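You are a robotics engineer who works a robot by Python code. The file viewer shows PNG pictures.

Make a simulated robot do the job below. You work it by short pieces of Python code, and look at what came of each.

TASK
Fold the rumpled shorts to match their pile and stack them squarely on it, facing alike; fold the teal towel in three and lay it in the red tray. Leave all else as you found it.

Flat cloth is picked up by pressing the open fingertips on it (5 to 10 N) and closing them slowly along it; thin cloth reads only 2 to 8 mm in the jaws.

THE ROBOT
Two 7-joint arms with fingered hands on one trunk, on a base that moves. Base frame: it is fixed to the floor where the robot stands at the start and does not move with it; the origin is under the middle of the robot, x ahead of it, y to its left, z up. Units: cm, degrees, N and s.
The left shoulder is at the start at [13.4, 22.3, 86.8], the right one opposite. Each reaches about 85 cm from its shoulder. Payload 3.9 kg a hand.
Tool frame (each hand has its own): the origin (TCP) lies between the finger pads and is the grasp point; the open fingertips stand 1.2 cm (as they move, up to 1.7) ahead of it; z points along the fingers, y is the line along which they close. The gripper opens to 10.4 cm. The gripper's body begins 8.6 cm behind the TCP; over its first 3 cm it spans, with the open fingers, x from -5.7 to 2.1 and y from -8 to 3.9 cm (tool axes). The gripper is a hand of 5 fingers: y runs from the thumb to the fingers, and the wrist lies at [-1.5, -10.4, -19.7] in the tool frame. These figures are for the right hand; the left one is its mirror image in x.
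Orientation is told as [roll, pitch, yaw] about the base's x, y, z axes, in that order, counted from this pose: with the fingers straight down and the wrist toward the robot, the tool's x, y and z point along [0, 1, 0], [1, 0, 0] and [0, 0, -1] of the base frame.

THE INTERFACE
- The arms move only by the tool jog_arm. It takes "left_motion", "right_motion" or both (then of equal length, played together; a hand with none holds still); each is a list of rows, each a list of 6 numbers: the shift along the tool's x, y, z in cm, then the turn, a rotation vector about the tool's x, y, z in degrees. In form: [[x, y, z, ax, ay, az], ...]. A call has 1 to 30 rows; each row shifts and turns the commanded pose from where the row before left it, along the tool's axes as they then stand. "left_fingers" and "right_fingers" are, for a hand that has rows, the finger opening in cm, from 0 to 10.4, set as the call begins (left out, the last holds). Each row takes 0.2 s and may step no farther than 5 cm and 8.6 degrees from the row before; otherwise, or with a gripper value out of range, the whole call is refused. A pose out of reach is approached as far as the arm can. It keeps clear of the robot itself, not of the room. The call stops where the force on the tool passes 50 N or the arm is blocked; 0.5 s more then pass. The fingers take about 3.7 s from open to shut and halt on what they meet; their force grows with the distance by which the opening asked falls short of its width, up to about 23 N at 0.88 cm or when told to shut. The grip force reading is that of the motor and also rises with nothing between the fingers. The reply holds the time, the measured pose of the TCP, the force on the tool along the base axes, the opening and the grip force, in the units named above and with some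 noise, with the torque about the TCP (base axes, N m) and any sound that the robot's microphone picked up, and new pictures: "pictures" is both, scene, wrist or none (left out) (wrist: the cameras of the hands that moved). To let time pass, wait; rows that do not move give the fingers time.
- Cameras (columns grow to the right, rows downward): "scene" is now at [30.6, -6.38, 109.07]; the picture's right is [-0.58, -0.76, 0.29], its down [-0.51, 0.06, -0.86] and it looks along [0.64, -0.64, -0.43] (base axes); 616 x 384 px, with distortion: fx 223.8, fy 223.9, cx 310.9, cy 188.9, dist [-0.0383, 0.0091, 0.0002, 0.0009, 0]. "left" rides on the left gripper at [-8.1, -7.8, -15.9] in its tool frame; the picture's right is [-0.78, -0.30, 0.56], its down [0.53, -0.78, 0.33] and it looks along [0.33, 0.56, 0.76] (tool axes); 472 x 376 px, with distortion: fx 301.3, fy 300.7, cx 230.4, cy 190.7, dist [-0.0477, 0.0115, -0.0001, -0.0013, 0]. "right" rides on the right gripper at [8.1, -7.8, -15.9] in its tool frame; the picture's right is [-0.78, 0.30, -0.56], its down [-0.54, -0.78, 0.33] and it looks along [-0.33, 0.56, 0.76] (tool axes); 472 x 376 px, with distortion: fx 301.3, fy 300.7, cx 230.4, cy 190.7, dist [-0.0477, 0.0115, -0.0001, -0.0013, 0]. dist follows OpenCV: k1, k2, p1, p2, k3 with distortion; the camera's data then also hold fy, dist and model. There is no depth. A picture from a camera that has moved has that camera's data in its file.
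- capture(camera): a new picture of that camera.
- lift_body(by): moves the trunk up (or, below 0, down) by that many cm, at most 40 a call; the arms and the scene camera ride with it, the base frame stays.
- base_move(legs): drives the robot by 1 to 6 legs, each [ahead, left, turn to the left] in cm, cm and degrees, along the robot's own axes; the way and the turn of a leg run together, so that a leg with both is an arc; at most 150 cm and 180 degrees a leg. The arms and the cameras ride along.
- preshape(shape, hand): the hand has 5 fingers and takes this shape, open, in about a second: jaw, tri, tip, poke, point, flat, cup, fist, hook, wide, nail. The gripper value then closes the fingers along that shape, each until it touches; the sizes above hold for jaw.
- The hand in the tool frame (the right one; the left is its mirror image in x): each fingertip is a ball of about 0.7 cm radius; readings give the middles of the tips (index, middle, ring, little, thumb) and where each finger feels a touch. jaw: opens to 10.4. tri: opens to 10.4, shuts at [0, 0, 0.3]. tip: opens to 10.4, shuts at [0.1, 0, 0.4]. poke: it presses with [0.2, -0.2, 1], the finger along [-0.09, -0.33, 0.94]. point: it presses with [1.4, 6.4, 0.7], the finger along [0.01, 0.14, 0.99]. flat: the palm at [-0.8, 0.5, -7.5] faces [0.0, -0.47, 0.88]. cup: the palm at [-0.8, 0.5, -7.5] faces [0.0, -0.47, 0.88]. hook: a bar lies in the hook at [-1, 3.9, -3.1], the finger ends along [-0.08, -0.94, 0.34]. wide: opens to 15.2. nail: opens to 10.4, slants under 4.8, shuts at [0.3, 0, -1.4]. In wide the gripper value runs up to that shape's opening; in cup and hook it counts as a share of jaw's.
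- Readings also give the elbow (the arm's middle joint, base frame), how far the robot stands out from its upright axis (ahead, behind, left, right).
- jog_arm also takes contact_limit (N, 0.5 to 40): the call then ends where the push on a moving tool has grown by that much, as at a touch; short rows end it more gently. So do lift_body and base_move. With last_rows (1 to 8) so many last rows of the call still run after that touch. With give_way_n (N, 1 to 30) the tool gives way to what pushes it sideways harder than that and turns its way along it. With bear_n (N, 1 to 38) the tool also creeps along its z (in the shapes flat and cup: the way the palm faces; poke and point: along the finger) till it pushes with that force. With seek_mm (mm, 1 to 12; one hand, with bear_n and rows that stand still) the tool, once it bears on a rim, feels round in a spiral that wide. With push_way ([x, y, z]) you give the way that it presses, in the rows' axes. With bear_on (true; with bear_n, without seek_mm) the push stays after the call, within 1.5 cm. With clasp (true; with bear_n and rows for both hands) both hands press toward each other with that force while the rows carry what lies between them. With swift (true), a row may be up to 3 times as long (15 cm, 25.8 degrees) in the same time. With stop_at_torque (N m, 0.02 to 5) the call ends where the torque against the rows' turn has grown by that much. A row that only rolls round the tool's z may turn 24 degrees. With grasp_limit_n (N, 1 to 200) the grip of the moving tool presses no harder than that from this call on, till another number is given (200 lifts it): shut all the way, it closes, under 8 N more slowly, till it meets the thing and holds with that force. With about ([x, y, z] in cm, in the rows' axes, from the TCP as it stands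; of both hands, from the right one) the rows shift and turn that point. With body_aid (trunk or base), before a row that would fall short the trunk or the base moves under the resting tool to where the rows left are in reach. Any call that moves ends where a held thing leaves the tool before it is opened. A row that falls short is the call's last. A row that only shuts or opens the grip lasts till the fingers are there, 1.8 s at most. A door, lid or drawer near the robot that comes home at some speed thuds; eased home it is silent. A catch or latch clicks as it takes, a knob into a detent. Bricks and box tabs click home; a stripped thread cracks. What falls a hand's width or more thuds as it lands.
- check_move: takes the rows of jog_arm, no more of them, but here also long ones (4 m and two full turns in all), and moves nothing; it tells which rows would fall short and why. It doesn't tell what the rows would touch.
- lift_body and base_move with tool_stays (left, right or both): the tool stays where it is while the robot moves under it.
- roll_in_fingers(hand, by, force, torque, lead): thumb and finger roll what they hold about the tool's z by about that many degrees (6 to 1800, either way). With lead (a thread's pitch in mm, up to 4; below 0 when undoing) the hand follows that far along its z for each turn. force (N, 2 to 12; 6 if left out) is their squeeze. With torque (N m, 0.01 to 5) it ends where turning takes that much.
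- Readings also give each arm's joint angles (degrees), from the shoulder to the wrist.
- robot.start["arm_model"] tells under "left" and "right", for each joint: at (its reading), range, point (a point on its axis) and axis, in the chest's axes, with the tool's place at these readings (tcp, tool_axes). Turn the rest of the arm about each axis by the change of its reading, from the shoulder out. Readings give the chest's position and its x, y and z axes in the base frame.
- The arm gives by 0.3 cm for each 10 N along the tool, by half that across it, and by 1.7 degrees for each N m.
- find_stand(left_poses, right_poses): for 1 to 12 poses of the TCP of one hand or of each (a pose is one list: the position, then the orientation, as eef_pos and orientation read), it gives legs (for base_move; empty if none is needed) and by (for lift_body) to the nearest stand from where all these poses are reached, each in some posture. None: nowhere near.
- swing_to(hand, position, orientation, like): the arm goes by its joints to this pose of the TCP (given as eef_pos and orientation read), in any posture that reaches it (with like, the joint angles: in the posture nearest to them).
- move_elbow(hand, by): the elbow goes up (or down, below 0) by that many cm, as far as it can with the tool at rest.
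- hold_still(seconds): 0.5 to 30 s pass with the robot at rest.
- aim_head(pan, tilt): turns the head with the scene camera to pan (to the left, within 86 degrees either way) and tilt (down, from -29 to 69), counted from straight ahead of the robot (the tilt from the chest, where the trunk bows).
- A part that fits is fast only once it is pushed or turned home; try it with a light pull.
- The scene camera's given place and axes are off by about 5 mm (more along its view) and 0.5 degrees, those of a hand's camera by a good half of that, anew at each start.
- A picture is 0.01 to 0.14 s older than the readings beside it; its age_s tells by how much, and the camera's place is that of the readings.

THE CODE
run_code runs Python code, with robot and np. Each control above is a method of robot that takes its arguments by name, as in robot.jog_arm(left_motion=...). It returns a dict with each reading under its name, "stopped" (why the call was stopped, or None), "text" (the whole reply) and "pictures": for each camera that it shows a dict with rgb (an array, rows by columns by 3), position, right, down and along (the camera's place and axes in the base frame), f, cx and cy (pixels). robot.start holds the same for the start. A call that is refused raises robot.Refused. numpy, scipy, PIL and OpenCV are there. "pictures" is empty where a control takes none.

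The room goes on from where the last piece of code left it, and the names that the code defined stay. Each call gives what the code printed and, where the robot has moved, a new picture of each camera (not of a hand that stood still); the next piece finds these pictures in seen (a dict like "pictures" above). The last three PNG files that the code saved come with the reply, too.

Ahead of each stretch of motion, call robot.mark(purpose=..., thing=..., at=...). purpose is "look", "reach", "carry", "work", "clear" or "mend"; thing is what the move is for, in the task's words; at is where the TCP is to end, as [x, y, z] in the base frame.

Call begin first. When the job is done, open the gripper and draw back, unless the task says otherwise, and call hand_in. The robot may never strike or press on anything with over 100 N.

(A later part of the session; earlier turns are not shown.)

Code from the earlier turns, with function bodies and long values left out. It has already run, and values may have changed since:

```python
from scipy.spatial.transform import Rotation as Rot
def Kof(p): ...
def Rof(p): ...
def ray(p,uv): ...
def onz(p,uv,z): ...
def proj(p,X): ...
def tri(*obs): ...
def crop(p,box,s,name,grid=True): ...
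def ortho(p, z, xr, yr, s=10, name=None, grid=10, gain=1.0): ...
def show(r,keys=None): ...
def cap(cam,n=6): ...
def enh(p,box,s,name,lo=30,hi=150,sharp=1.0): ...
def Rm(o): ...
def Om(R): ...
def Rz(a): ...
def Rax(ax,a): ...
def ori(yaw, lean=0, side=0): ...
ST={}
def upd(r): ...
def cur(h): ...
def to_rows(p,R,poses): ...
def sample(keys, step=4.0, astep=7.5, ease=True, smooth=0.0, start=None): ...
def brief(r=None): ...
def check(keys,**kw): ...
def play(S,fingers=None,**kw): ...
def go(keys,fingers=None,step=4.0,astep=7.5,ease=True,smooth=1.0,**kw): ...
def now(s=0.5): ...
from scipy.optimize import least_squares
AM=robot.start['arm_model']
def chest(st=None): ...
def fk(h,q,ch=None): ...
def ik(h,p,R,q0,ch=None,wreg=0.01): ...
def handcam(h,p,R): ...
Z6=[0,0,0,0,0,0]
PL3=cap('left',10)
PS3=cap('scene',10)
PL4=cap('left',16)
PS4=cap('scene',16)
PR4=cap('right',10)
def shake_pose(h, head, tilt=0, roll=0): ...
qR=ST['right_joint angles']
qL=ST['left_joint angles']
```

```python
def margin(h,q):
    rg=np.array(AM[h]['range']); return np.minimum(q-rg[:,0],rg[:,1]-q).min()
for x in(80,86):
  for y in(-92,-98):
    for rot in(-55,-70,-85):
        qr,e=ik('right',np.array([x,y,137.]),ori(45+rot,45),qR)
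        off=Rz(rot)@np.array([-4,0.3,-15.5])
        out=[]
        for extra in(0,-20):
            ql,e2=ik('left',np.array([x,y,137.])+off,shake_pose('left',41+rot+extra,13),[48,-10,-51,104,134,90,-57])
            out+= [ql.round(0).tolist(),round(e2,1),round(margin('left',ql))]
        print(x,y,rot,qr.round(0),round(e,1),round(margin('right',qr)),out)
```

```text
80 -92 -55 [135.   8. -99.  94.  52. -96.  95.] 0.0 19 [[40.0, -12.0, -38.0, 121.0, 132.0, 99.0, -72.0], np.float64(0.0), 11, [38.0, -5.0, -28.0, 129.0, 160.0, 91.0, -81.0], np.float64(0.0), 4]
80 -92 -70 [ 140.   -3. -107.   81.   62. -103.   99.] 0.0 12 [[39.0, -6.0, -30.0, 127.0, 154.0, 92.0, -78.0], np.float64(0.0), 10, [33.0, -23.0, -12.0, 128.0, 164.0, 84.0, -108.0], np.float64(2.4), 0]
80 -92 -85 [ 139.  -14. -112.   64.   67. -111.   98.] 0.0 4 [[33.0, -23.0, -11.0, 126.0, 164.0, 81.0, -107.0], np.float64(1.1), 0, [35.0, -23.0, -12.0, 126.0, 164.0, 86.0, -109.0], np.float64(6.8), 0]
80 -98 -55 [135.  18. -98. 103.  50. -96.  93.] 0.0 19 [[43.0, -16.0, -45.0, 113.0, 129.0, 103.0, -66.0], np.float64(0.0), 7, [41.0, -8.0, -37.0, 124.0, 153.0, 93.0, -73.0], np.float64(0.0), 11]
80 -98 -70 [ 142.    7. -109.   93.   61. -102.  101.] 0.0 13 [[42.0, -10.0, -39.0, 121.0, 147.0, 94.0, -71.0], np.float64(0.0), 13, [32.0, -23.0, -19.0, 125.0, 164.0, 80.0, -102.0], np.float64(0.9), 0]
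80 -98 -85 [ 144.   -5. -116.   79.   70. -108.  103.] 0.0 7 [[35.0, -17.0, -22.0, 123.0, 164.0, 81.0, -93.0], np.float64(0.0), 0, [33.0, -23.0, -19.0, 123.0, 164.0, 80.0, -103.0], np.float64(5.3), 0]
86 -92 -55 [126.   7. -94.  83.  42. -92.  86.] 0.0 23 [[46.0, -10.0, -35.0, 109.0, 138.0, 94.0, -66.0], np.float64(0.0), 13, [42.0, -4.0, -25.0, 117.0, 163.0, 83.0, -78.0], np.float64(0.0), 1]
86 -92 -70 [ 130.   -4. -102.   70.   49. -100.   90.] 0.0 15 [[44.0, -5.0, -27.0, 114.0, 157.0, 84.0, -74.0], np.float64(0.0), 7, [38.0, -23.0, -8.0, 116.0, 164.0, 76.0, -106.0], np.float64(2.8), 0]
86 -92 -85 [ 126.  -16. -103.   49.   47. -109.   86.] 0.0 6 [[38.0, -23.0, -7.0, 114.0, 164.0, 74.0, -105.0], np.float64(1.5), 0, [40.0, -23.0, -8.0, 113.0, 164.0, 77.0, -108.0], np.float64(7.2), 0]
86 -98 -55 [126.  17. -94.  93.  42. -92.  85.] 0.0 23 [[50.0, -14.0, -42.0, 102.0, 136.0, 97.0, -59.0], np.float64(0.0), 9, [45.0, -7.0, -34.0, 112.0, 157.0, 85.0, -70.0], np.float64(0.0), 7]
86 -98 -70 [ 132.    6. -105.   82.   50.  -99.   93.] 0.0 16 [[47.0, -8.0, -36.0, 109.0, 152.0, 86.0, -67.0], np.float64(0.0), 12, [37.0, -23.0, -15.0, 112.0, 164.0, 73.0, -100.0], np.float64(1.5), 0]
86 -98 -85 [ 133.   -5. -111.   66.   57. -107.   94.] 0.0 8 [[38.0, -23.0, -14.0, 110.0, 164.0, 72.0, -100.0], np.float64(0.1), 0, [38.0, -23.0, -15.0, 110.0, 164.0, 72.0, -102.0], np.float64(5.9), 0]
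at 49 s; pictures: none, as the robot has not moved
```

```python
def track(h,poses,q0=None,verbose=False):
    q=np.array(q0 if q0 is not None else ST[h+'_joint angles'],float); worst=0;mm=999
    rg=np.array(AM[h]['range']); mid=rg.mean(1); half=(rg[:,1]-rg[:,0])/2
    for p,R in poses:
        qp=q.copy()
        def f(q):
            pp,RR,_=fk(h,q)
            return np.r_[pp-p,0.3*Rot.from_matrix(RR@R.T).as_rotvec(degrees=True),0.15*((q-mid)/half)**3,0.004*(q-qp)]
        s=least_squares(f,np.clip(q,rg[:,0]+.1,rg[:,1]-.1),bounds=(rg[:,0],rg[:,1])); q=s.x
        worst=max(worst,np.linalg.norm(s.fun[:6])); mm=min(mm,margin(h,q))
    return q,worst,mm
for (x,y,rot) in((86,-95,-70),(86,-95,-80),(88,-98,-70)):
    c=np.array([x,y,137.])+Rz(rot)@np.array([-4,0.3,-15.5])
    R=shake_pose('left',41+rot,13)
    K={'right':[([x,y,137],ori(45+rot,45)),([x,y,137],None)],'left':[(c-10*R[:,2],R),(c,R)]}
    S=sample(K); check(K)
    for h in S:
        q,w,m=track(h,S[h]); print(h,q.round(0),round(w,1),round(m),fk(h,q)[2][3].round(0),fk(h,q)[2][5].round(0))
```

```text
19 rows: every row is in reach
left fingertips at the last pose, as now bent (base frame): [[87.3, -87.7, 122.1], [87.0, -87.5, 120.4], [86.4, -87.1, 118.9], [85.1, -86.1, 117.7], [83.0, -95.0, 121.5]]
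right fingertips at the last pose, as now bent (base frame): [[86.9, -94.8, 137.1], [85.8, -96.3, 136.9], [84.9, -97.5, 137.1], [83.5, -98.6, 138.1], [85.9, -94.9, 136.4]]
right [ 126.    2.  -96.   76.   42. -104.   88.] 0.0 9 [  58. -116.  140.] [ 66. -87. 144.]
left [ 48.  -1. -36. 112. -22. -88. 115.] 0.0 6 [ 53. -75. 101.] [ 63. -91. 124.]
18 rows: every row is in reach
left fingertips at the last pose, as now bent (base frame): [[88.6, -88.1, 122.1], [88.3, -87.8, 120.4], [87.8, -87.3, 119.0], [86.7, -86.1, 117.7], [83.1, -94.5, 121.5]]
right fingertips at the last pose, as now bent (base frame): [[86.9, -94.9, 137.1], [85.6, -96.2, 136.8], [84.5, -97.2, 137.0], [83.0, -98.1, 138.0], [85.9, -94.9, 136.3]]
right [ 127.   -5. -101.   65.   46. -108.   89.] 0.0 4 [  57. -112.  140.] [ 68. -84. 144.]
left [ 51.   7. -36. 113.  -6. -81. 116.] 0.0 11 [ 53. -70. 102.] [ 64. -87. 124.]
19 rows: every row is in reach
left fingertips at the last pose, as now bent (base frame): [[89.4, -90.7, 122.1], [89.0, -90.6, 120.4], [88.4, -90.1, 118.9], [87.1, -89.1, 117.7], [85.0, -98.0, 121.5]]
right fingertips at the last pose, as now bent (base frame): [[88.9, -97.8, 137.1], [87.8, -99.3, 136.9], [86.9, -100.5, 137.1], [85.6, -101.6, 138.0], [87.9, -97.9, 136.4]]
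right [ 122.    7.  -93.   77.   37. -103.   84.] 0.0 10 [  60. -119.  139.] [ 68. -90. 144.]
left [ 52.  -4. -39. 105. -23. -86. 119.] 0.0 10 [ 54. -76. 102.] [ 65. -94. 124.]
at 49 s; pictures: scene
```

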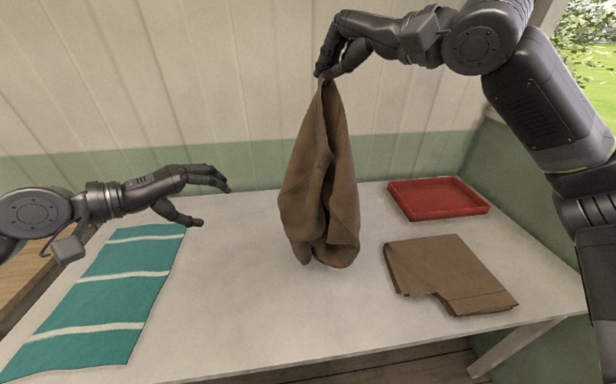

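```python
x,y,rot=88,-98,-70
c=np.array([x,y,137.])+Rz(rot)@np.array([-4,0.3,-15.5])
R=shake_pose('left',41+rot,13)
K={'right':[([x,y,137.5],ori(45+rot,38))],'left':[(c-11*R[:,2],R)]}
check(K)
robot.mark(purpose="reach",thing="rumpled shorts (left waist corner)",at=c.round(1).tolist())
r=go(K,step=3,astep=6.5)
now(1.0); brief()
PL5=cap('left',8);PS5=cap('scene',8)
enh(PL5,(120,0,472,376),3,'b.png',5,100)
enh(PS5,(220,60,385,280),6,'c.png',10,120)
```

```text
17 rows: every row is in reach
left fingertips at the last pose, as now bent (base frame): [[80.0, -85.5, 124.5], [79.7, -85.3, 122.8], [79.1, -84.8, 121.4], [77.7, -83.9, 120.1], [75.6, -92.8, 123.9]]
right fingertips at the last pose, as now bent (base frame): [[88.9, -97.7, 137.5], [87.8, -99.3, 137.3], [86.9, -100.4, 137.6], [85.7, -101.6, 138.6], [87.8, -97.9, 136.9]]
t 54.4 stopped None
  left [77.45, -88.96, 123.98] [-77.2, 0.0, 60.5] F [-0.1, 0.4, -0.1] w 6.99 g 0.0 J [53.1, 6.9, -40.6, 128.8, -15.4, -104.4, 118.6] elb [53.9, -70.4, 102.7]
  right [88.03, -97.98, 137.52] [0.1, -38.3, -25.1] F [0.2, -0.4, -2.1] w 0.0 g 23.2 J [114.3, 4.7, -75.8, 72.0, 27.6, -108.2, 71.9] elb [61.5, -117.8, 135.0]
at 56 s; pictures: scene, right, left, b.png, c.png
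```

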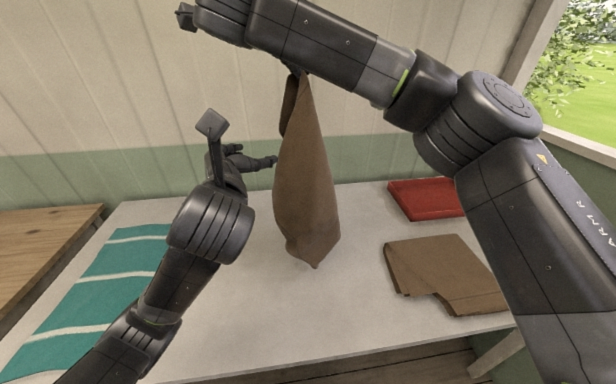

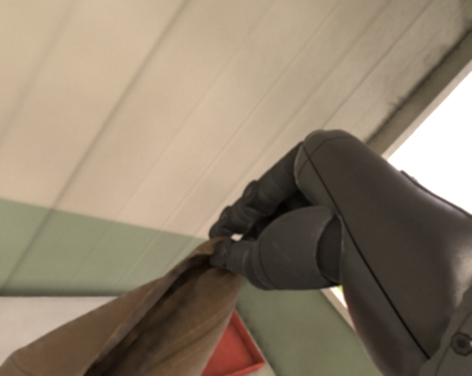

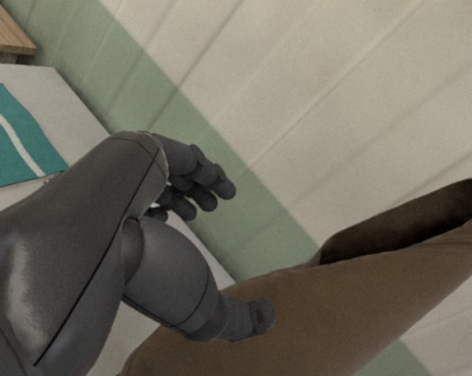

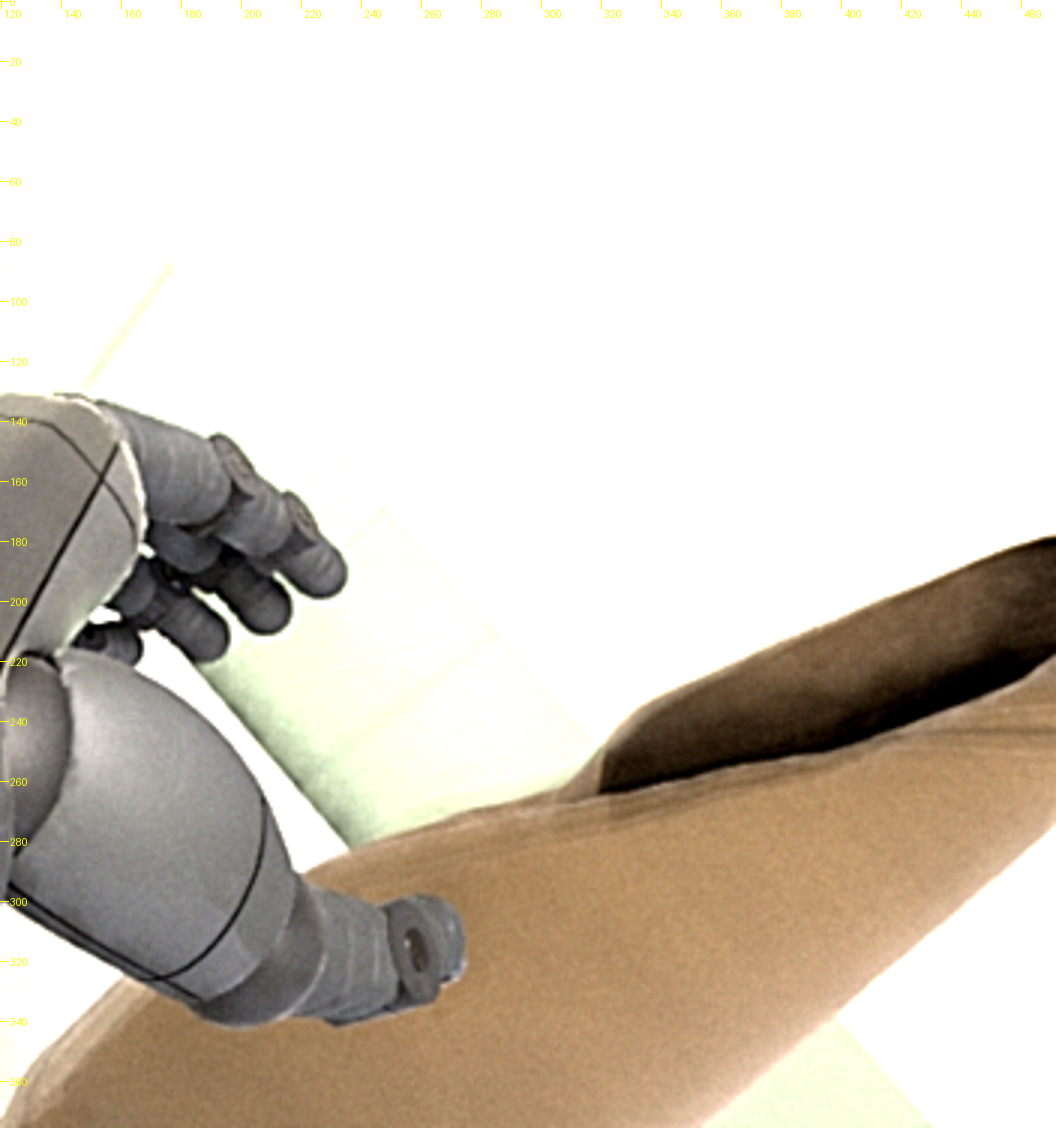

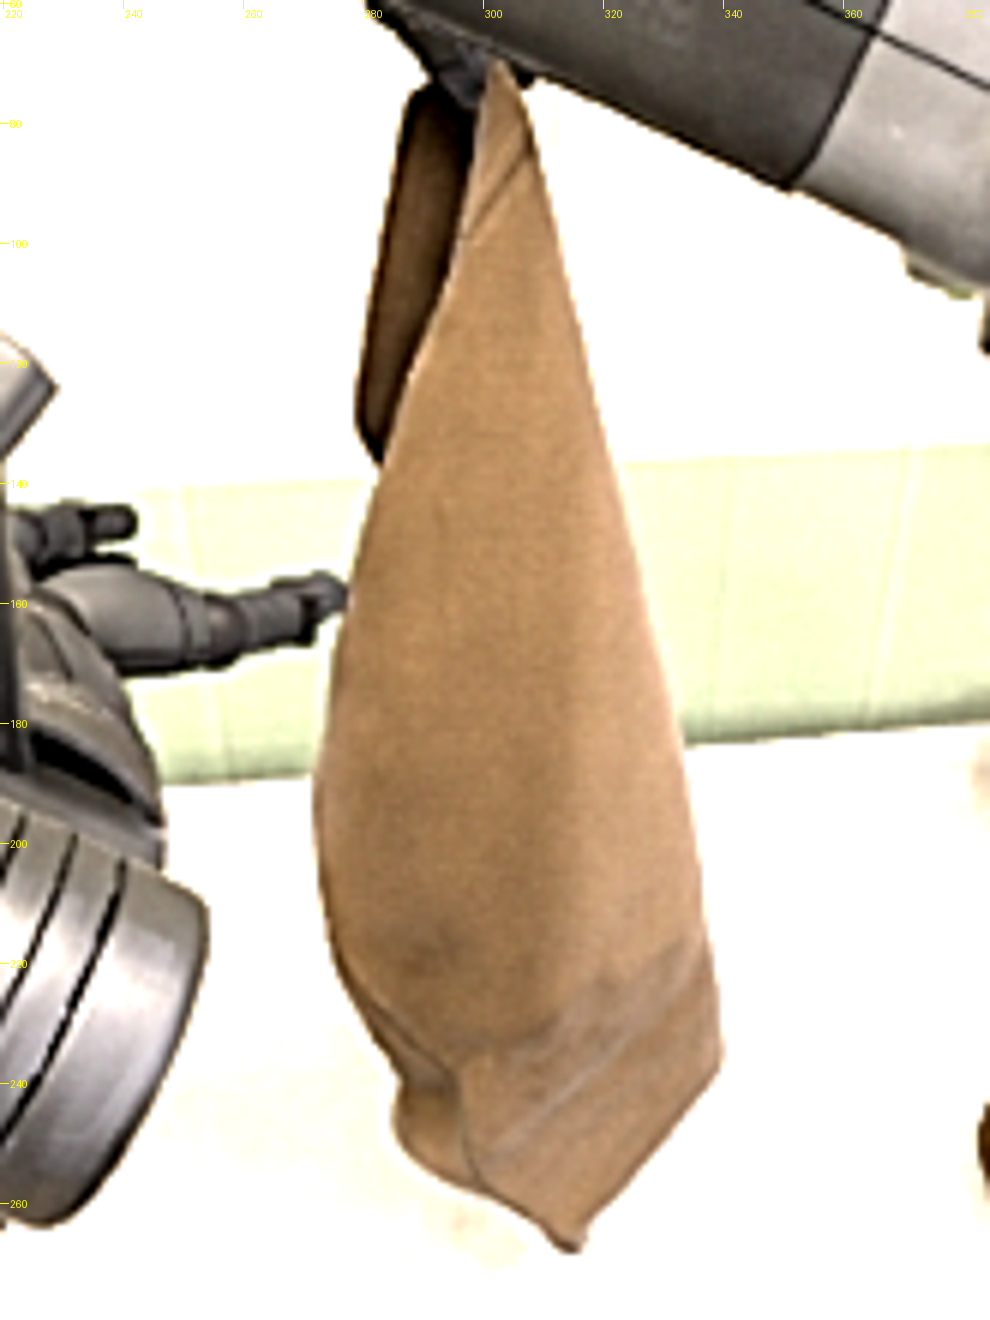

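```python
PL5=cap('left',20);PS5=cap('scene',20);PR5=cap('right',20)
enh(PL5,(270,150,472,310),6,'b.png',3,60)
enh(PS5,(260,60,320,150),12,'c.png',5,70)
enh(PR5,(0,220,260,376),5,'a.png',3,90)
print(tri((PL5,(327,238)),(PS5,(278.5,130))))
print(tri((PL5,(320,262)),(PS5,(283,137))))
print(tri((PL5,(470,178)),(PS5,(288,76))))
print(PL5['position'],PS5['position'],PR5['position'])
```

```text
(array([ 86.52, -93.26, 125.32]), [2.4, 0.9])
(array([ 85.04, -94.3 , 124.16]), [1.7, 0.6])
(array([ 88.38, -95.8 , 136.2 ]), [3.1, 1.1])
[ 61.68 -89.07 135.27] [ 37.3  -98.25 144.01] [ 77.01 -83.82 145.25]
at 56 s; pictures: b.png, c.png, a.png
```

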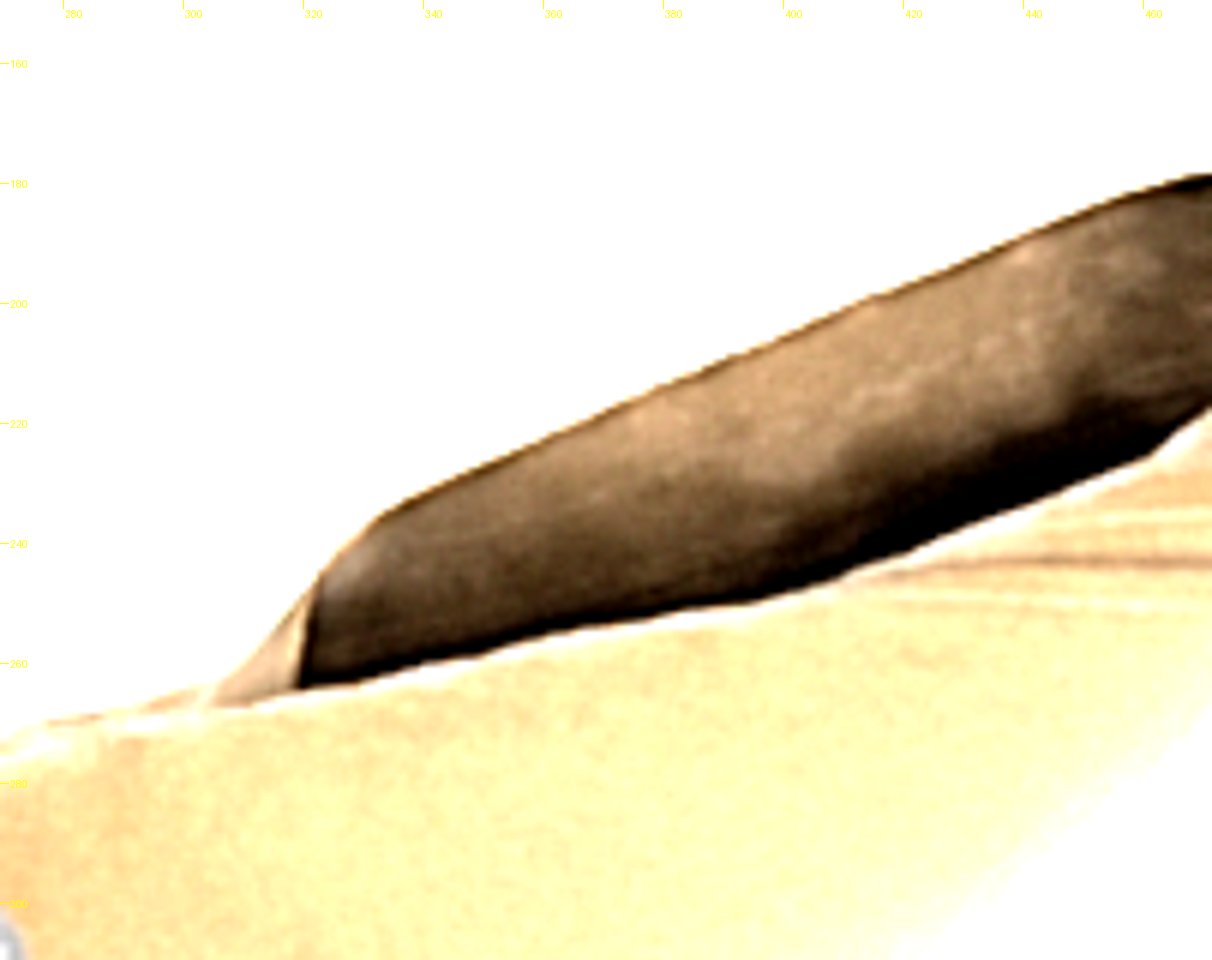

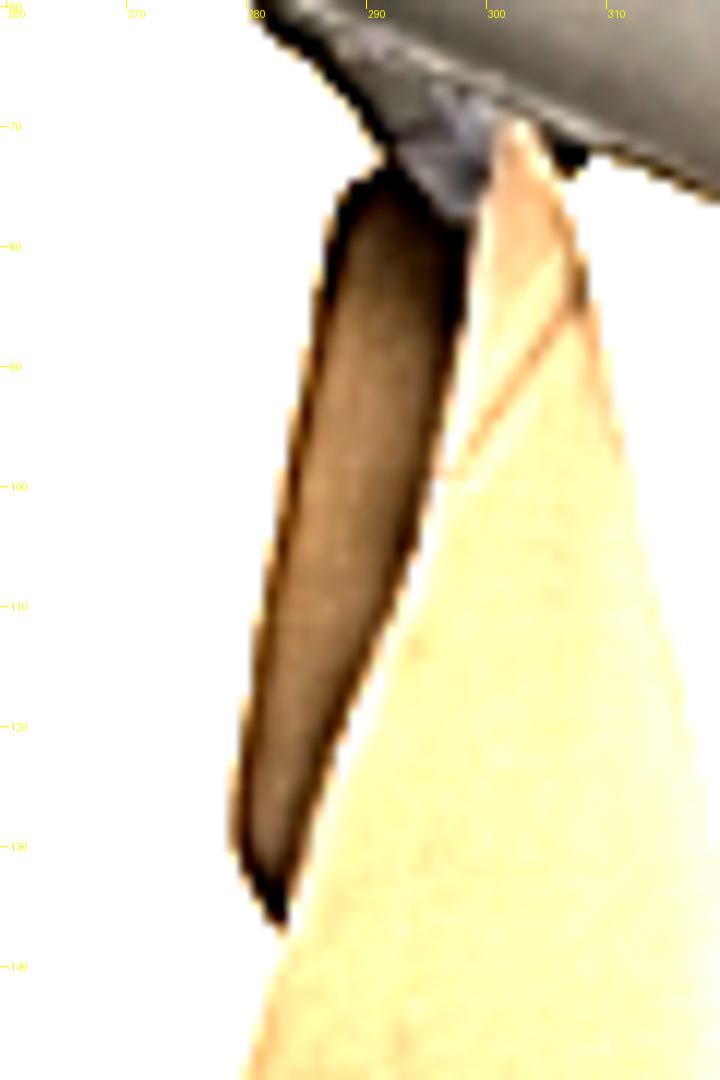

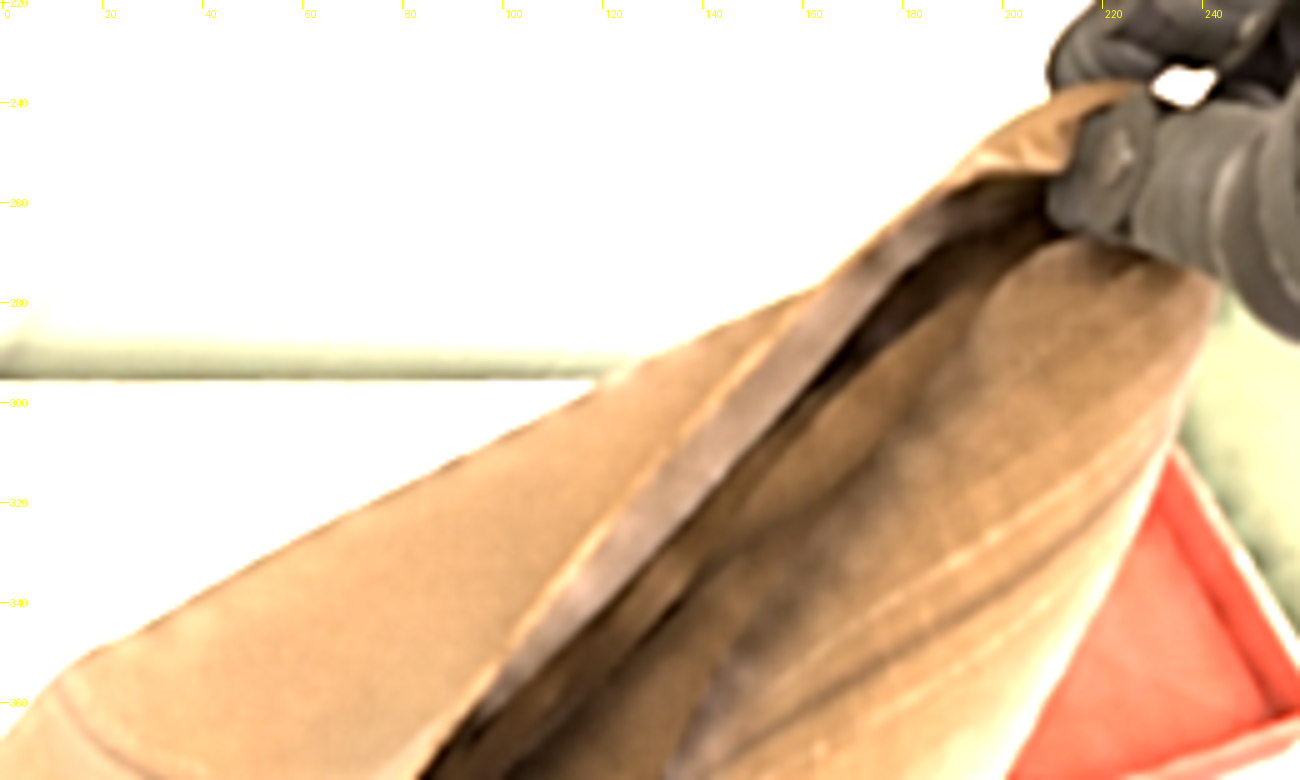

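```python
def plane_hit(pA,uv,pB,uv1,uv2):
    n=np.cross(ray(pB,uv1)[0],ray(pB,uv2)[0]); d=ray(pA,uv)[0]; o=np.array(pA['position'])
    return o+d*((np.array(pB['position'])-o)@n)/(d@n)
for uv in((333,235),(380,215),(440,189)):
    X=plane_hit(PL5,uv,PR5,(160,283),(100,350)); print(X,proj(PR5,X),proj(PS5,X))
for uv in((278.5,128),(283,100)):
    X=plane_hit(PS5,uv,PR5,(160,283),(100,350)); print(X,proj(PR5,X),proj(PL5,X))
# near silhouette of the right half
print(tri((PL5,(410,246)),(PS5,(296.5,100))))
X=plane_hit(PL5,(410,246),PR5,(200,332),(135,372));print(X,proj(PR5,X),proj(PS5,X))
X=plane_hit(PL5,(470,243),PR5,(200,332),(225,305));print(X,proj(PR5,X),proj(PS5,X))
print(cur('left'))
```

```text
[ 86.41 -93.3  126.17] [[ 71.39 381.87]] [[278.33 125.62]]
[ 87.04 -94.12 130.03] [[114.19 334.15]] [[280.96 107.27]]
[ 87.75 -95.05 134.44] [[164.22 278.26]] [[284.12  84.79]]
[ 86.42 -93.29 125.6 ] [[ 67.05 386.71]] [[327.72 238.36]]
[ 87.47 -94.64 131.43] [[132.5  313.71]] [[400.27 208.6 ]]
(array([ 88.31, -97.61, 130.59]), [7.6, 2.9])
[ 85.25 -96.75 130.6 ] [[163.38 354.58]] [[292.81 106.76]]
[ 85.67 -98.67 133.69] [[212.82 318.14]] [[301.64  90.64]]
(array([ 77.45, -88.96, 123.98]), array([[-0.19,  0.49,  0.85],
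       [ 0.11,  0.87, -0.48],
       [-0.98,  0.  , -0.22]]))
at 56 s; pictures: none, as the robot has not moved
```

```python
E=np.array([86.2,-94.6,126.2]); print(proj(PL5,E),proj(PS5,E))
RL=shake_pose('left',-33,10)
def tcp_for_thumb(t,R,w): return np.array(t)-R@np.array([0,-(w/2+0.78),0.35])
pre=tcp_for_thumb(E-2.5*RL[:,2],RL,4); print(pre)
r=go({'left':[(pre,RL)]},fingers={'left':4},step=1.5)
now(0.6); brief(); print(ST['left_fingertips'])
PL6=cap('left',8);PS6=cap('scene',8);PR6=cap('right',8)
enh(PL6,(150,100,472,376),4,'b.png',3,80)
enh(PS6,(230,60,330,180),10,'c.png',5,100)
```

```text
[[343.16 248.12]] [[284.09 125.69]]
[ 85.36 -90.74 126.69]
t 58.7 stopped None
  left [85.32, -90.68, 126.71] [-80.1, -0.2, 57.2] F [-0.2, 0.6, 0.1] w 4.05 g 0.1 J [64.3, 11.8, -45.2, 112.3, -4.9, -90.2, 129.8] elb [56.4, -67.5, 108.3]
  right [88.03, -97.97, 137.53] [0.1, -38.3, -25.1] F [0.1, -0.2, -2.0] w 0.0 g 22.4 J [114.3, 4.7, -75.7, 72.0, 27.6, -108.3, 71.9] elb [61.5, -117.8, 135.0]
[[-0.65, 2.67, 0.41], [1.11, 2.71, 0.38], [2.64, 2.78, -0.02], [4.37, 3.06, -1.22], [-0.04, -2.79, 0.28]]
at 59 s; pictures: scene, left, b.png, c.png
```

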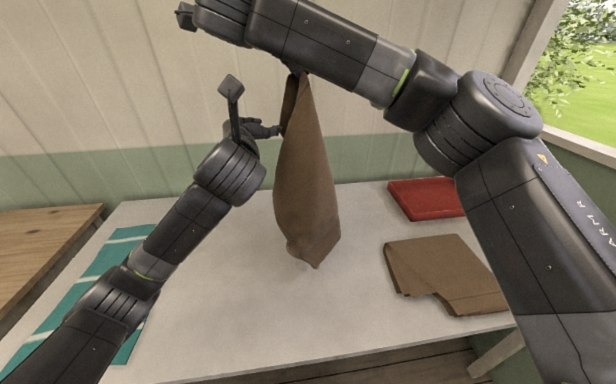

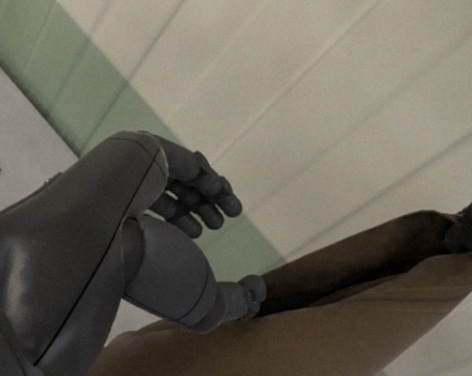

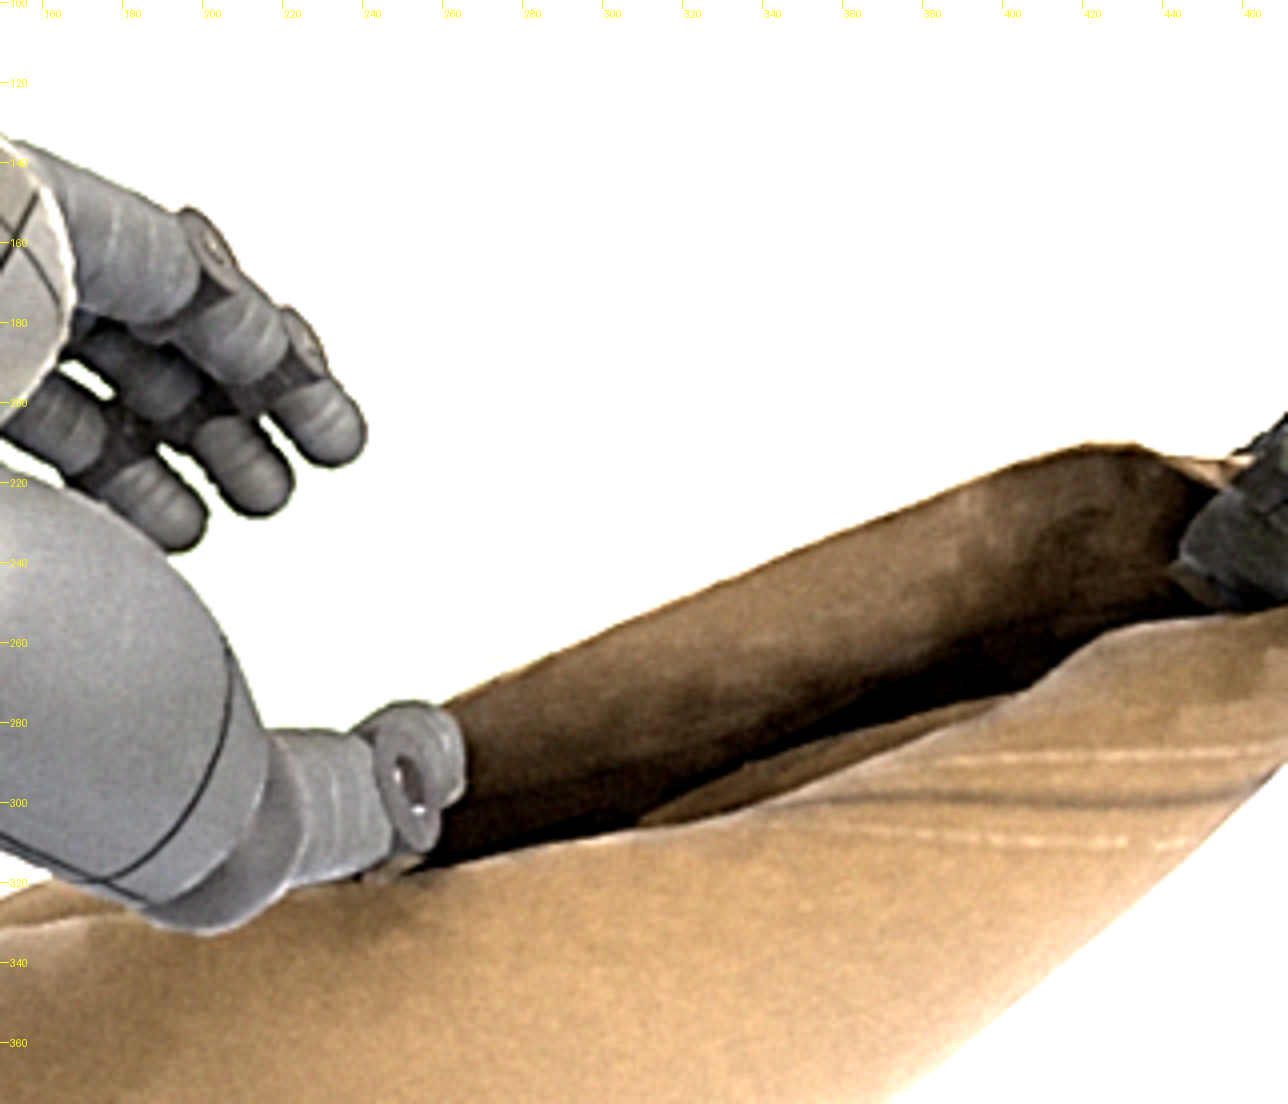

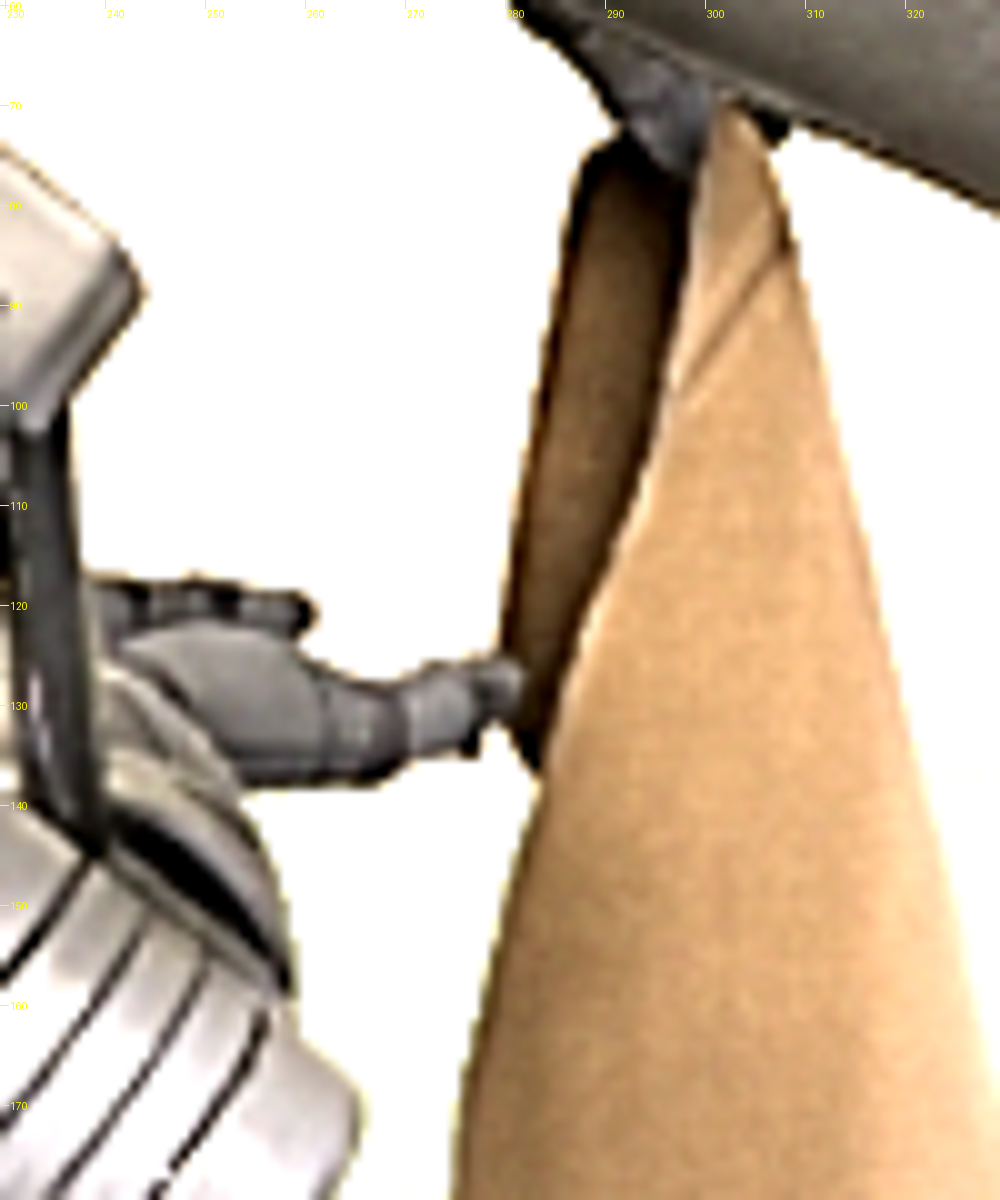

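```python
a=tcp_for_thumb(E+2.2*RL[:,2]+np.array([-0.1,-0.2,0.3]),RL,4)
b=tcp_for_thumb([87.8,-95.0,122.4],RL,4)
r=go({'left':[(a,RL),(b,RL)]},step=1.0,smooth=0.6)
now(0.5); brief()
PL7=cap('left',8);PS7=cap('scene',8);PR7=cap('right',8)
enh(PL7,(150,100,472,376),4,'b.png',3,80)
enh(PS7,(230,60,330,180),10,'c.png',5,100)
enh(PR7,(0,200,260,376),5,'a.png',3,90)
```

```text
t 62.1 stopped None
  left [89.11, -92.51, 122.54] [-80.1, -0.2, 57.2] F [-0.1, 0.5, 0.4] w 4.05 g 0.0 J [61.1, 9.7, -48.2, 103.8, -9.7, -81.5, 133.2] elb [55.9, -68.8, 106.6]
  right [88.03, -97.98, 137.52] [0.1, -38.3, -25.1] F [-0.1, -0.3, -2.2] w 0.0 g 23.1 J [114.3, 4.7, -75.8, 72.1, 27.6, -108.3, 72.0] elb [61.5, -117.9, 135.0]
at 63 s; pictures: scene, left, b.png, c.png, a.png
```

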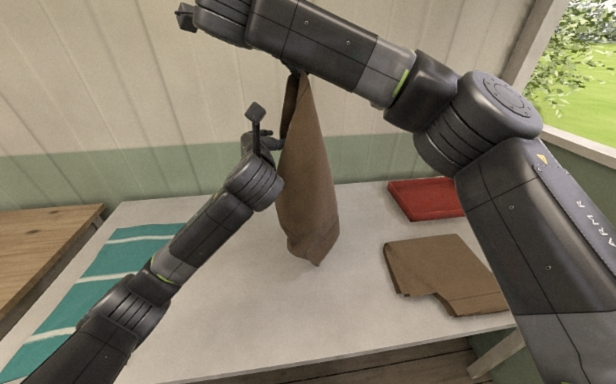

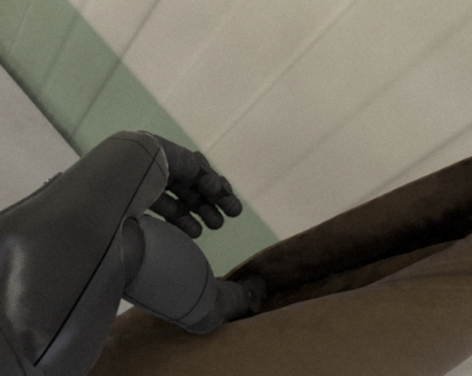

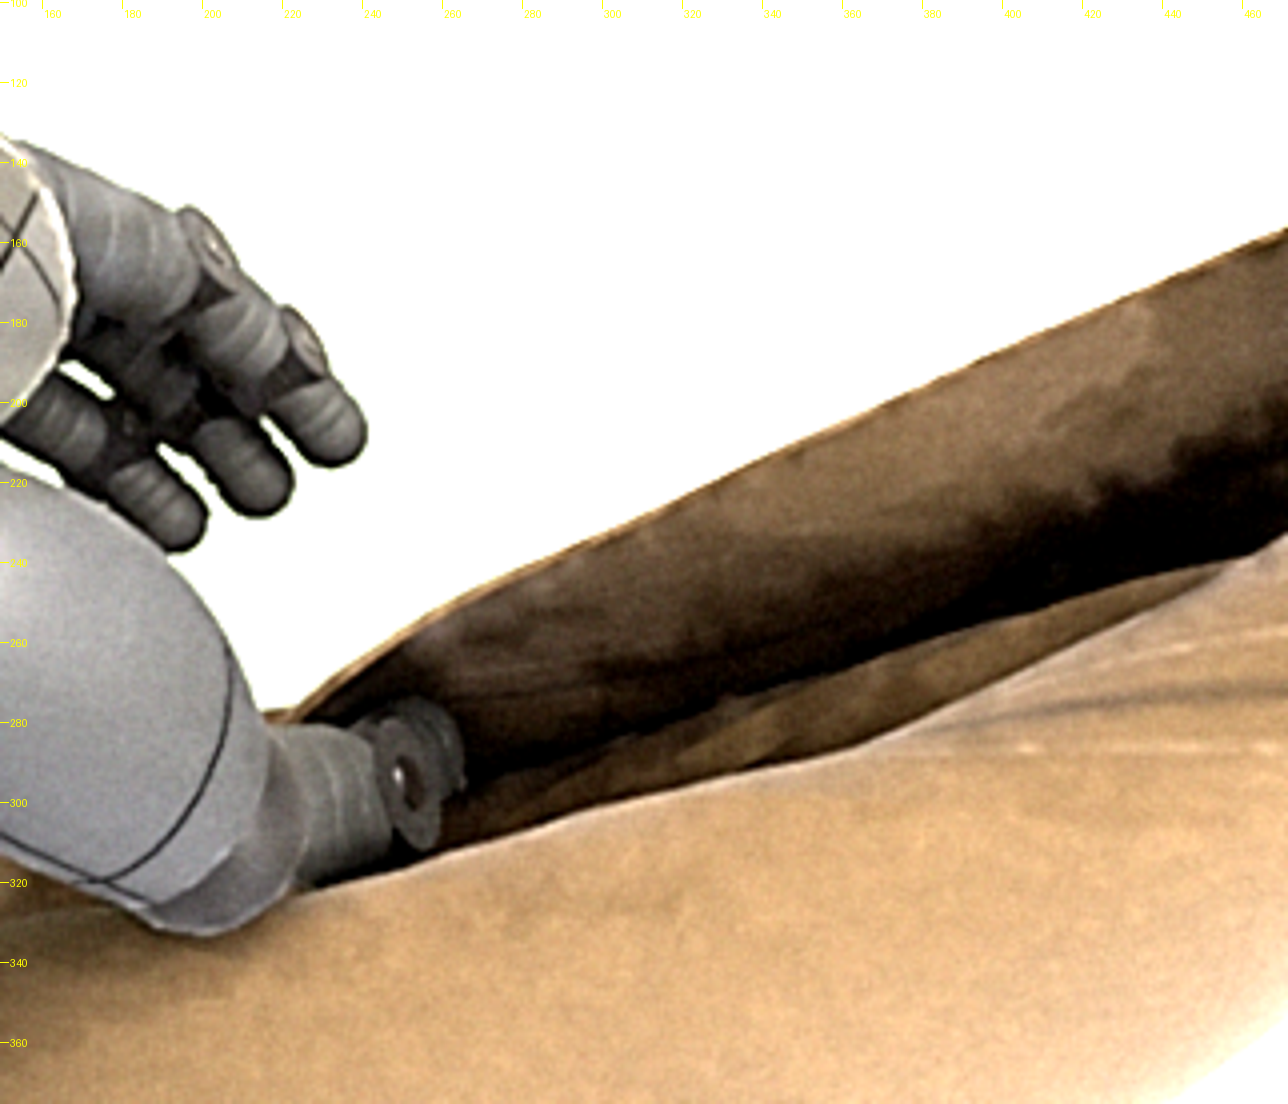

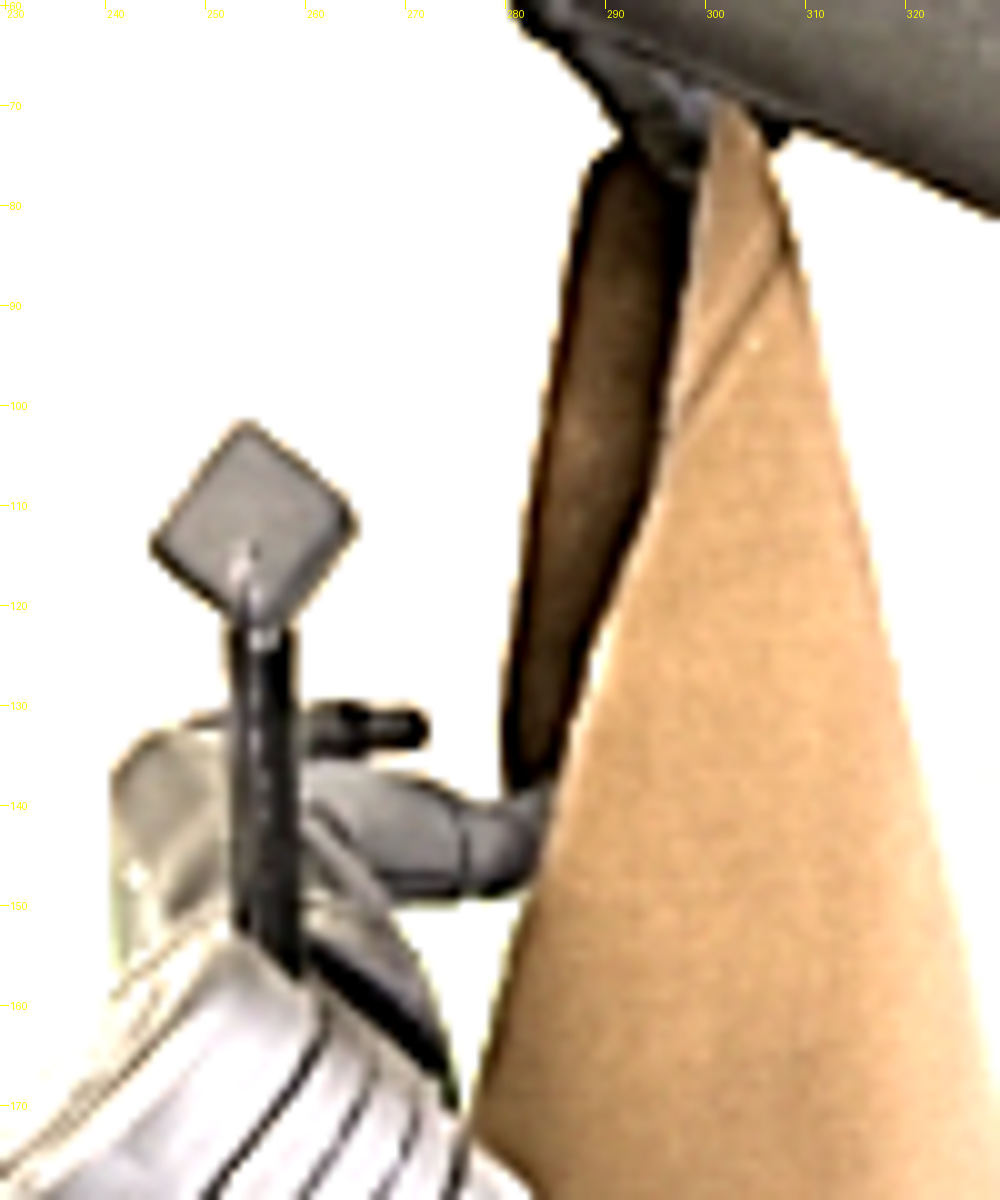

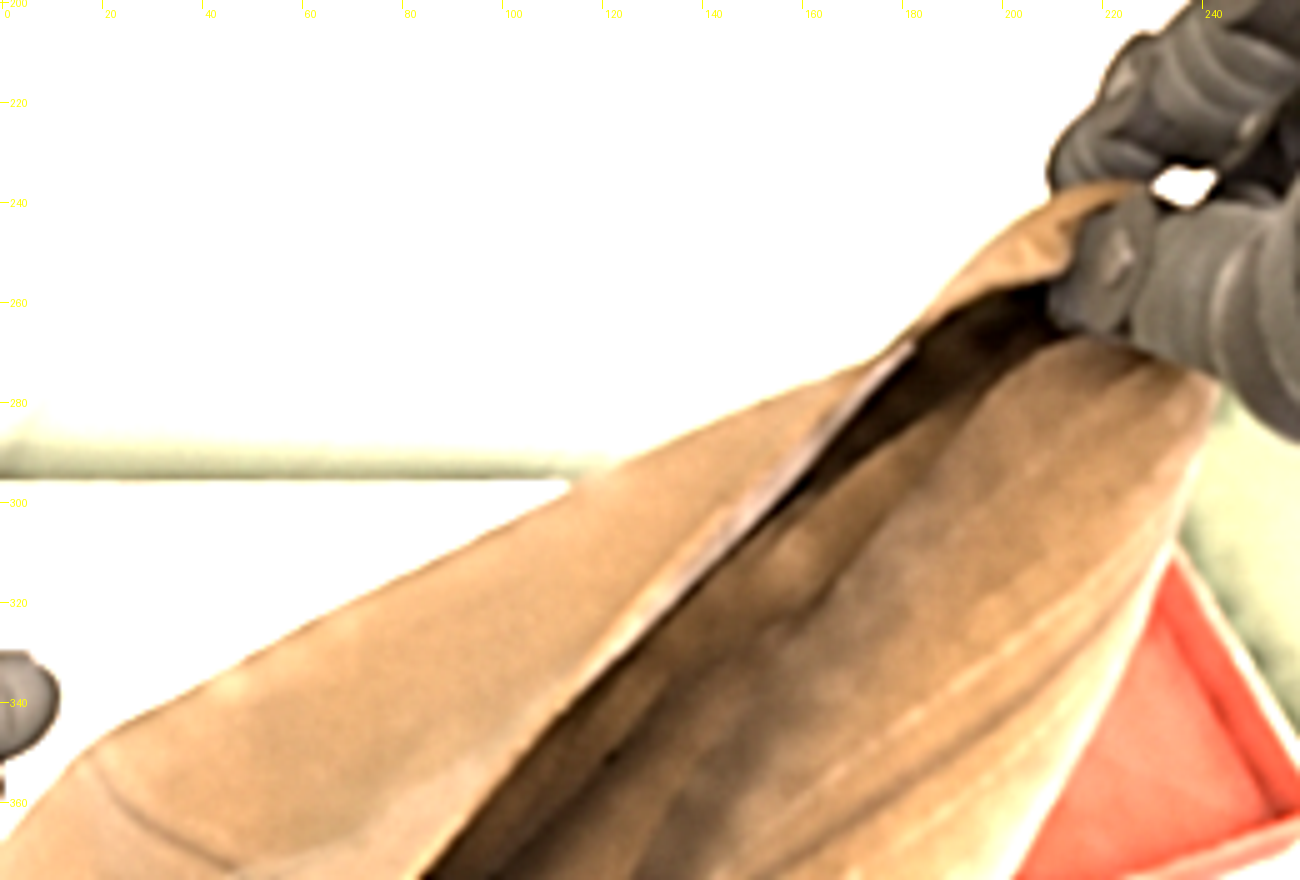

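```python
r=upd(robot.jog_arm(left_motion=[[0.05,-0.1,0.2,0,0,0]]*4+[[0,-0.15,0,0,0,0]]*4+[Z6]*2,left_fingers=0))
brief(); print(ST['left_fingertips']); print([l for l in r['text'].split('\n') if 'touch' in l])
PL8=cap('left',8);PS8=cap('scene',8)
enh(PL8,(150,100,472,376),4,'b.png',3,80)
```

```text
t 65.7 stopped None
  left [89.22, -93.77, 122.14] [-80.1, -0.2, 57.2] F [-0.1, 0.5, 0.2] w 0.0 g 22.9 J [61.6, 8.4, -49.7, 102.4, -10.8, -81.6, 134.5] elb [56.1, -69.5, 106.7]
  right [88.03, -98.0, 137.52] [0.1, -38.3, -25.1] F [0.0, -0.3, -2.2] w 0.0 g 23.3 J [114.2, 4.7, -75.8, 72.1, 27.6, -108.3, 72.0] elb [61.5, -117.9, 135.0]
[[-0.51, 0.51, 0.51], [1.05, 0.07, 0.54], [2.67, 0.03, 0.1], [4.25, 0.17, -1.17], [-0.14, -0.85, 0.35]]
[]
at 68 s; pictures: scene, left, b.png
```

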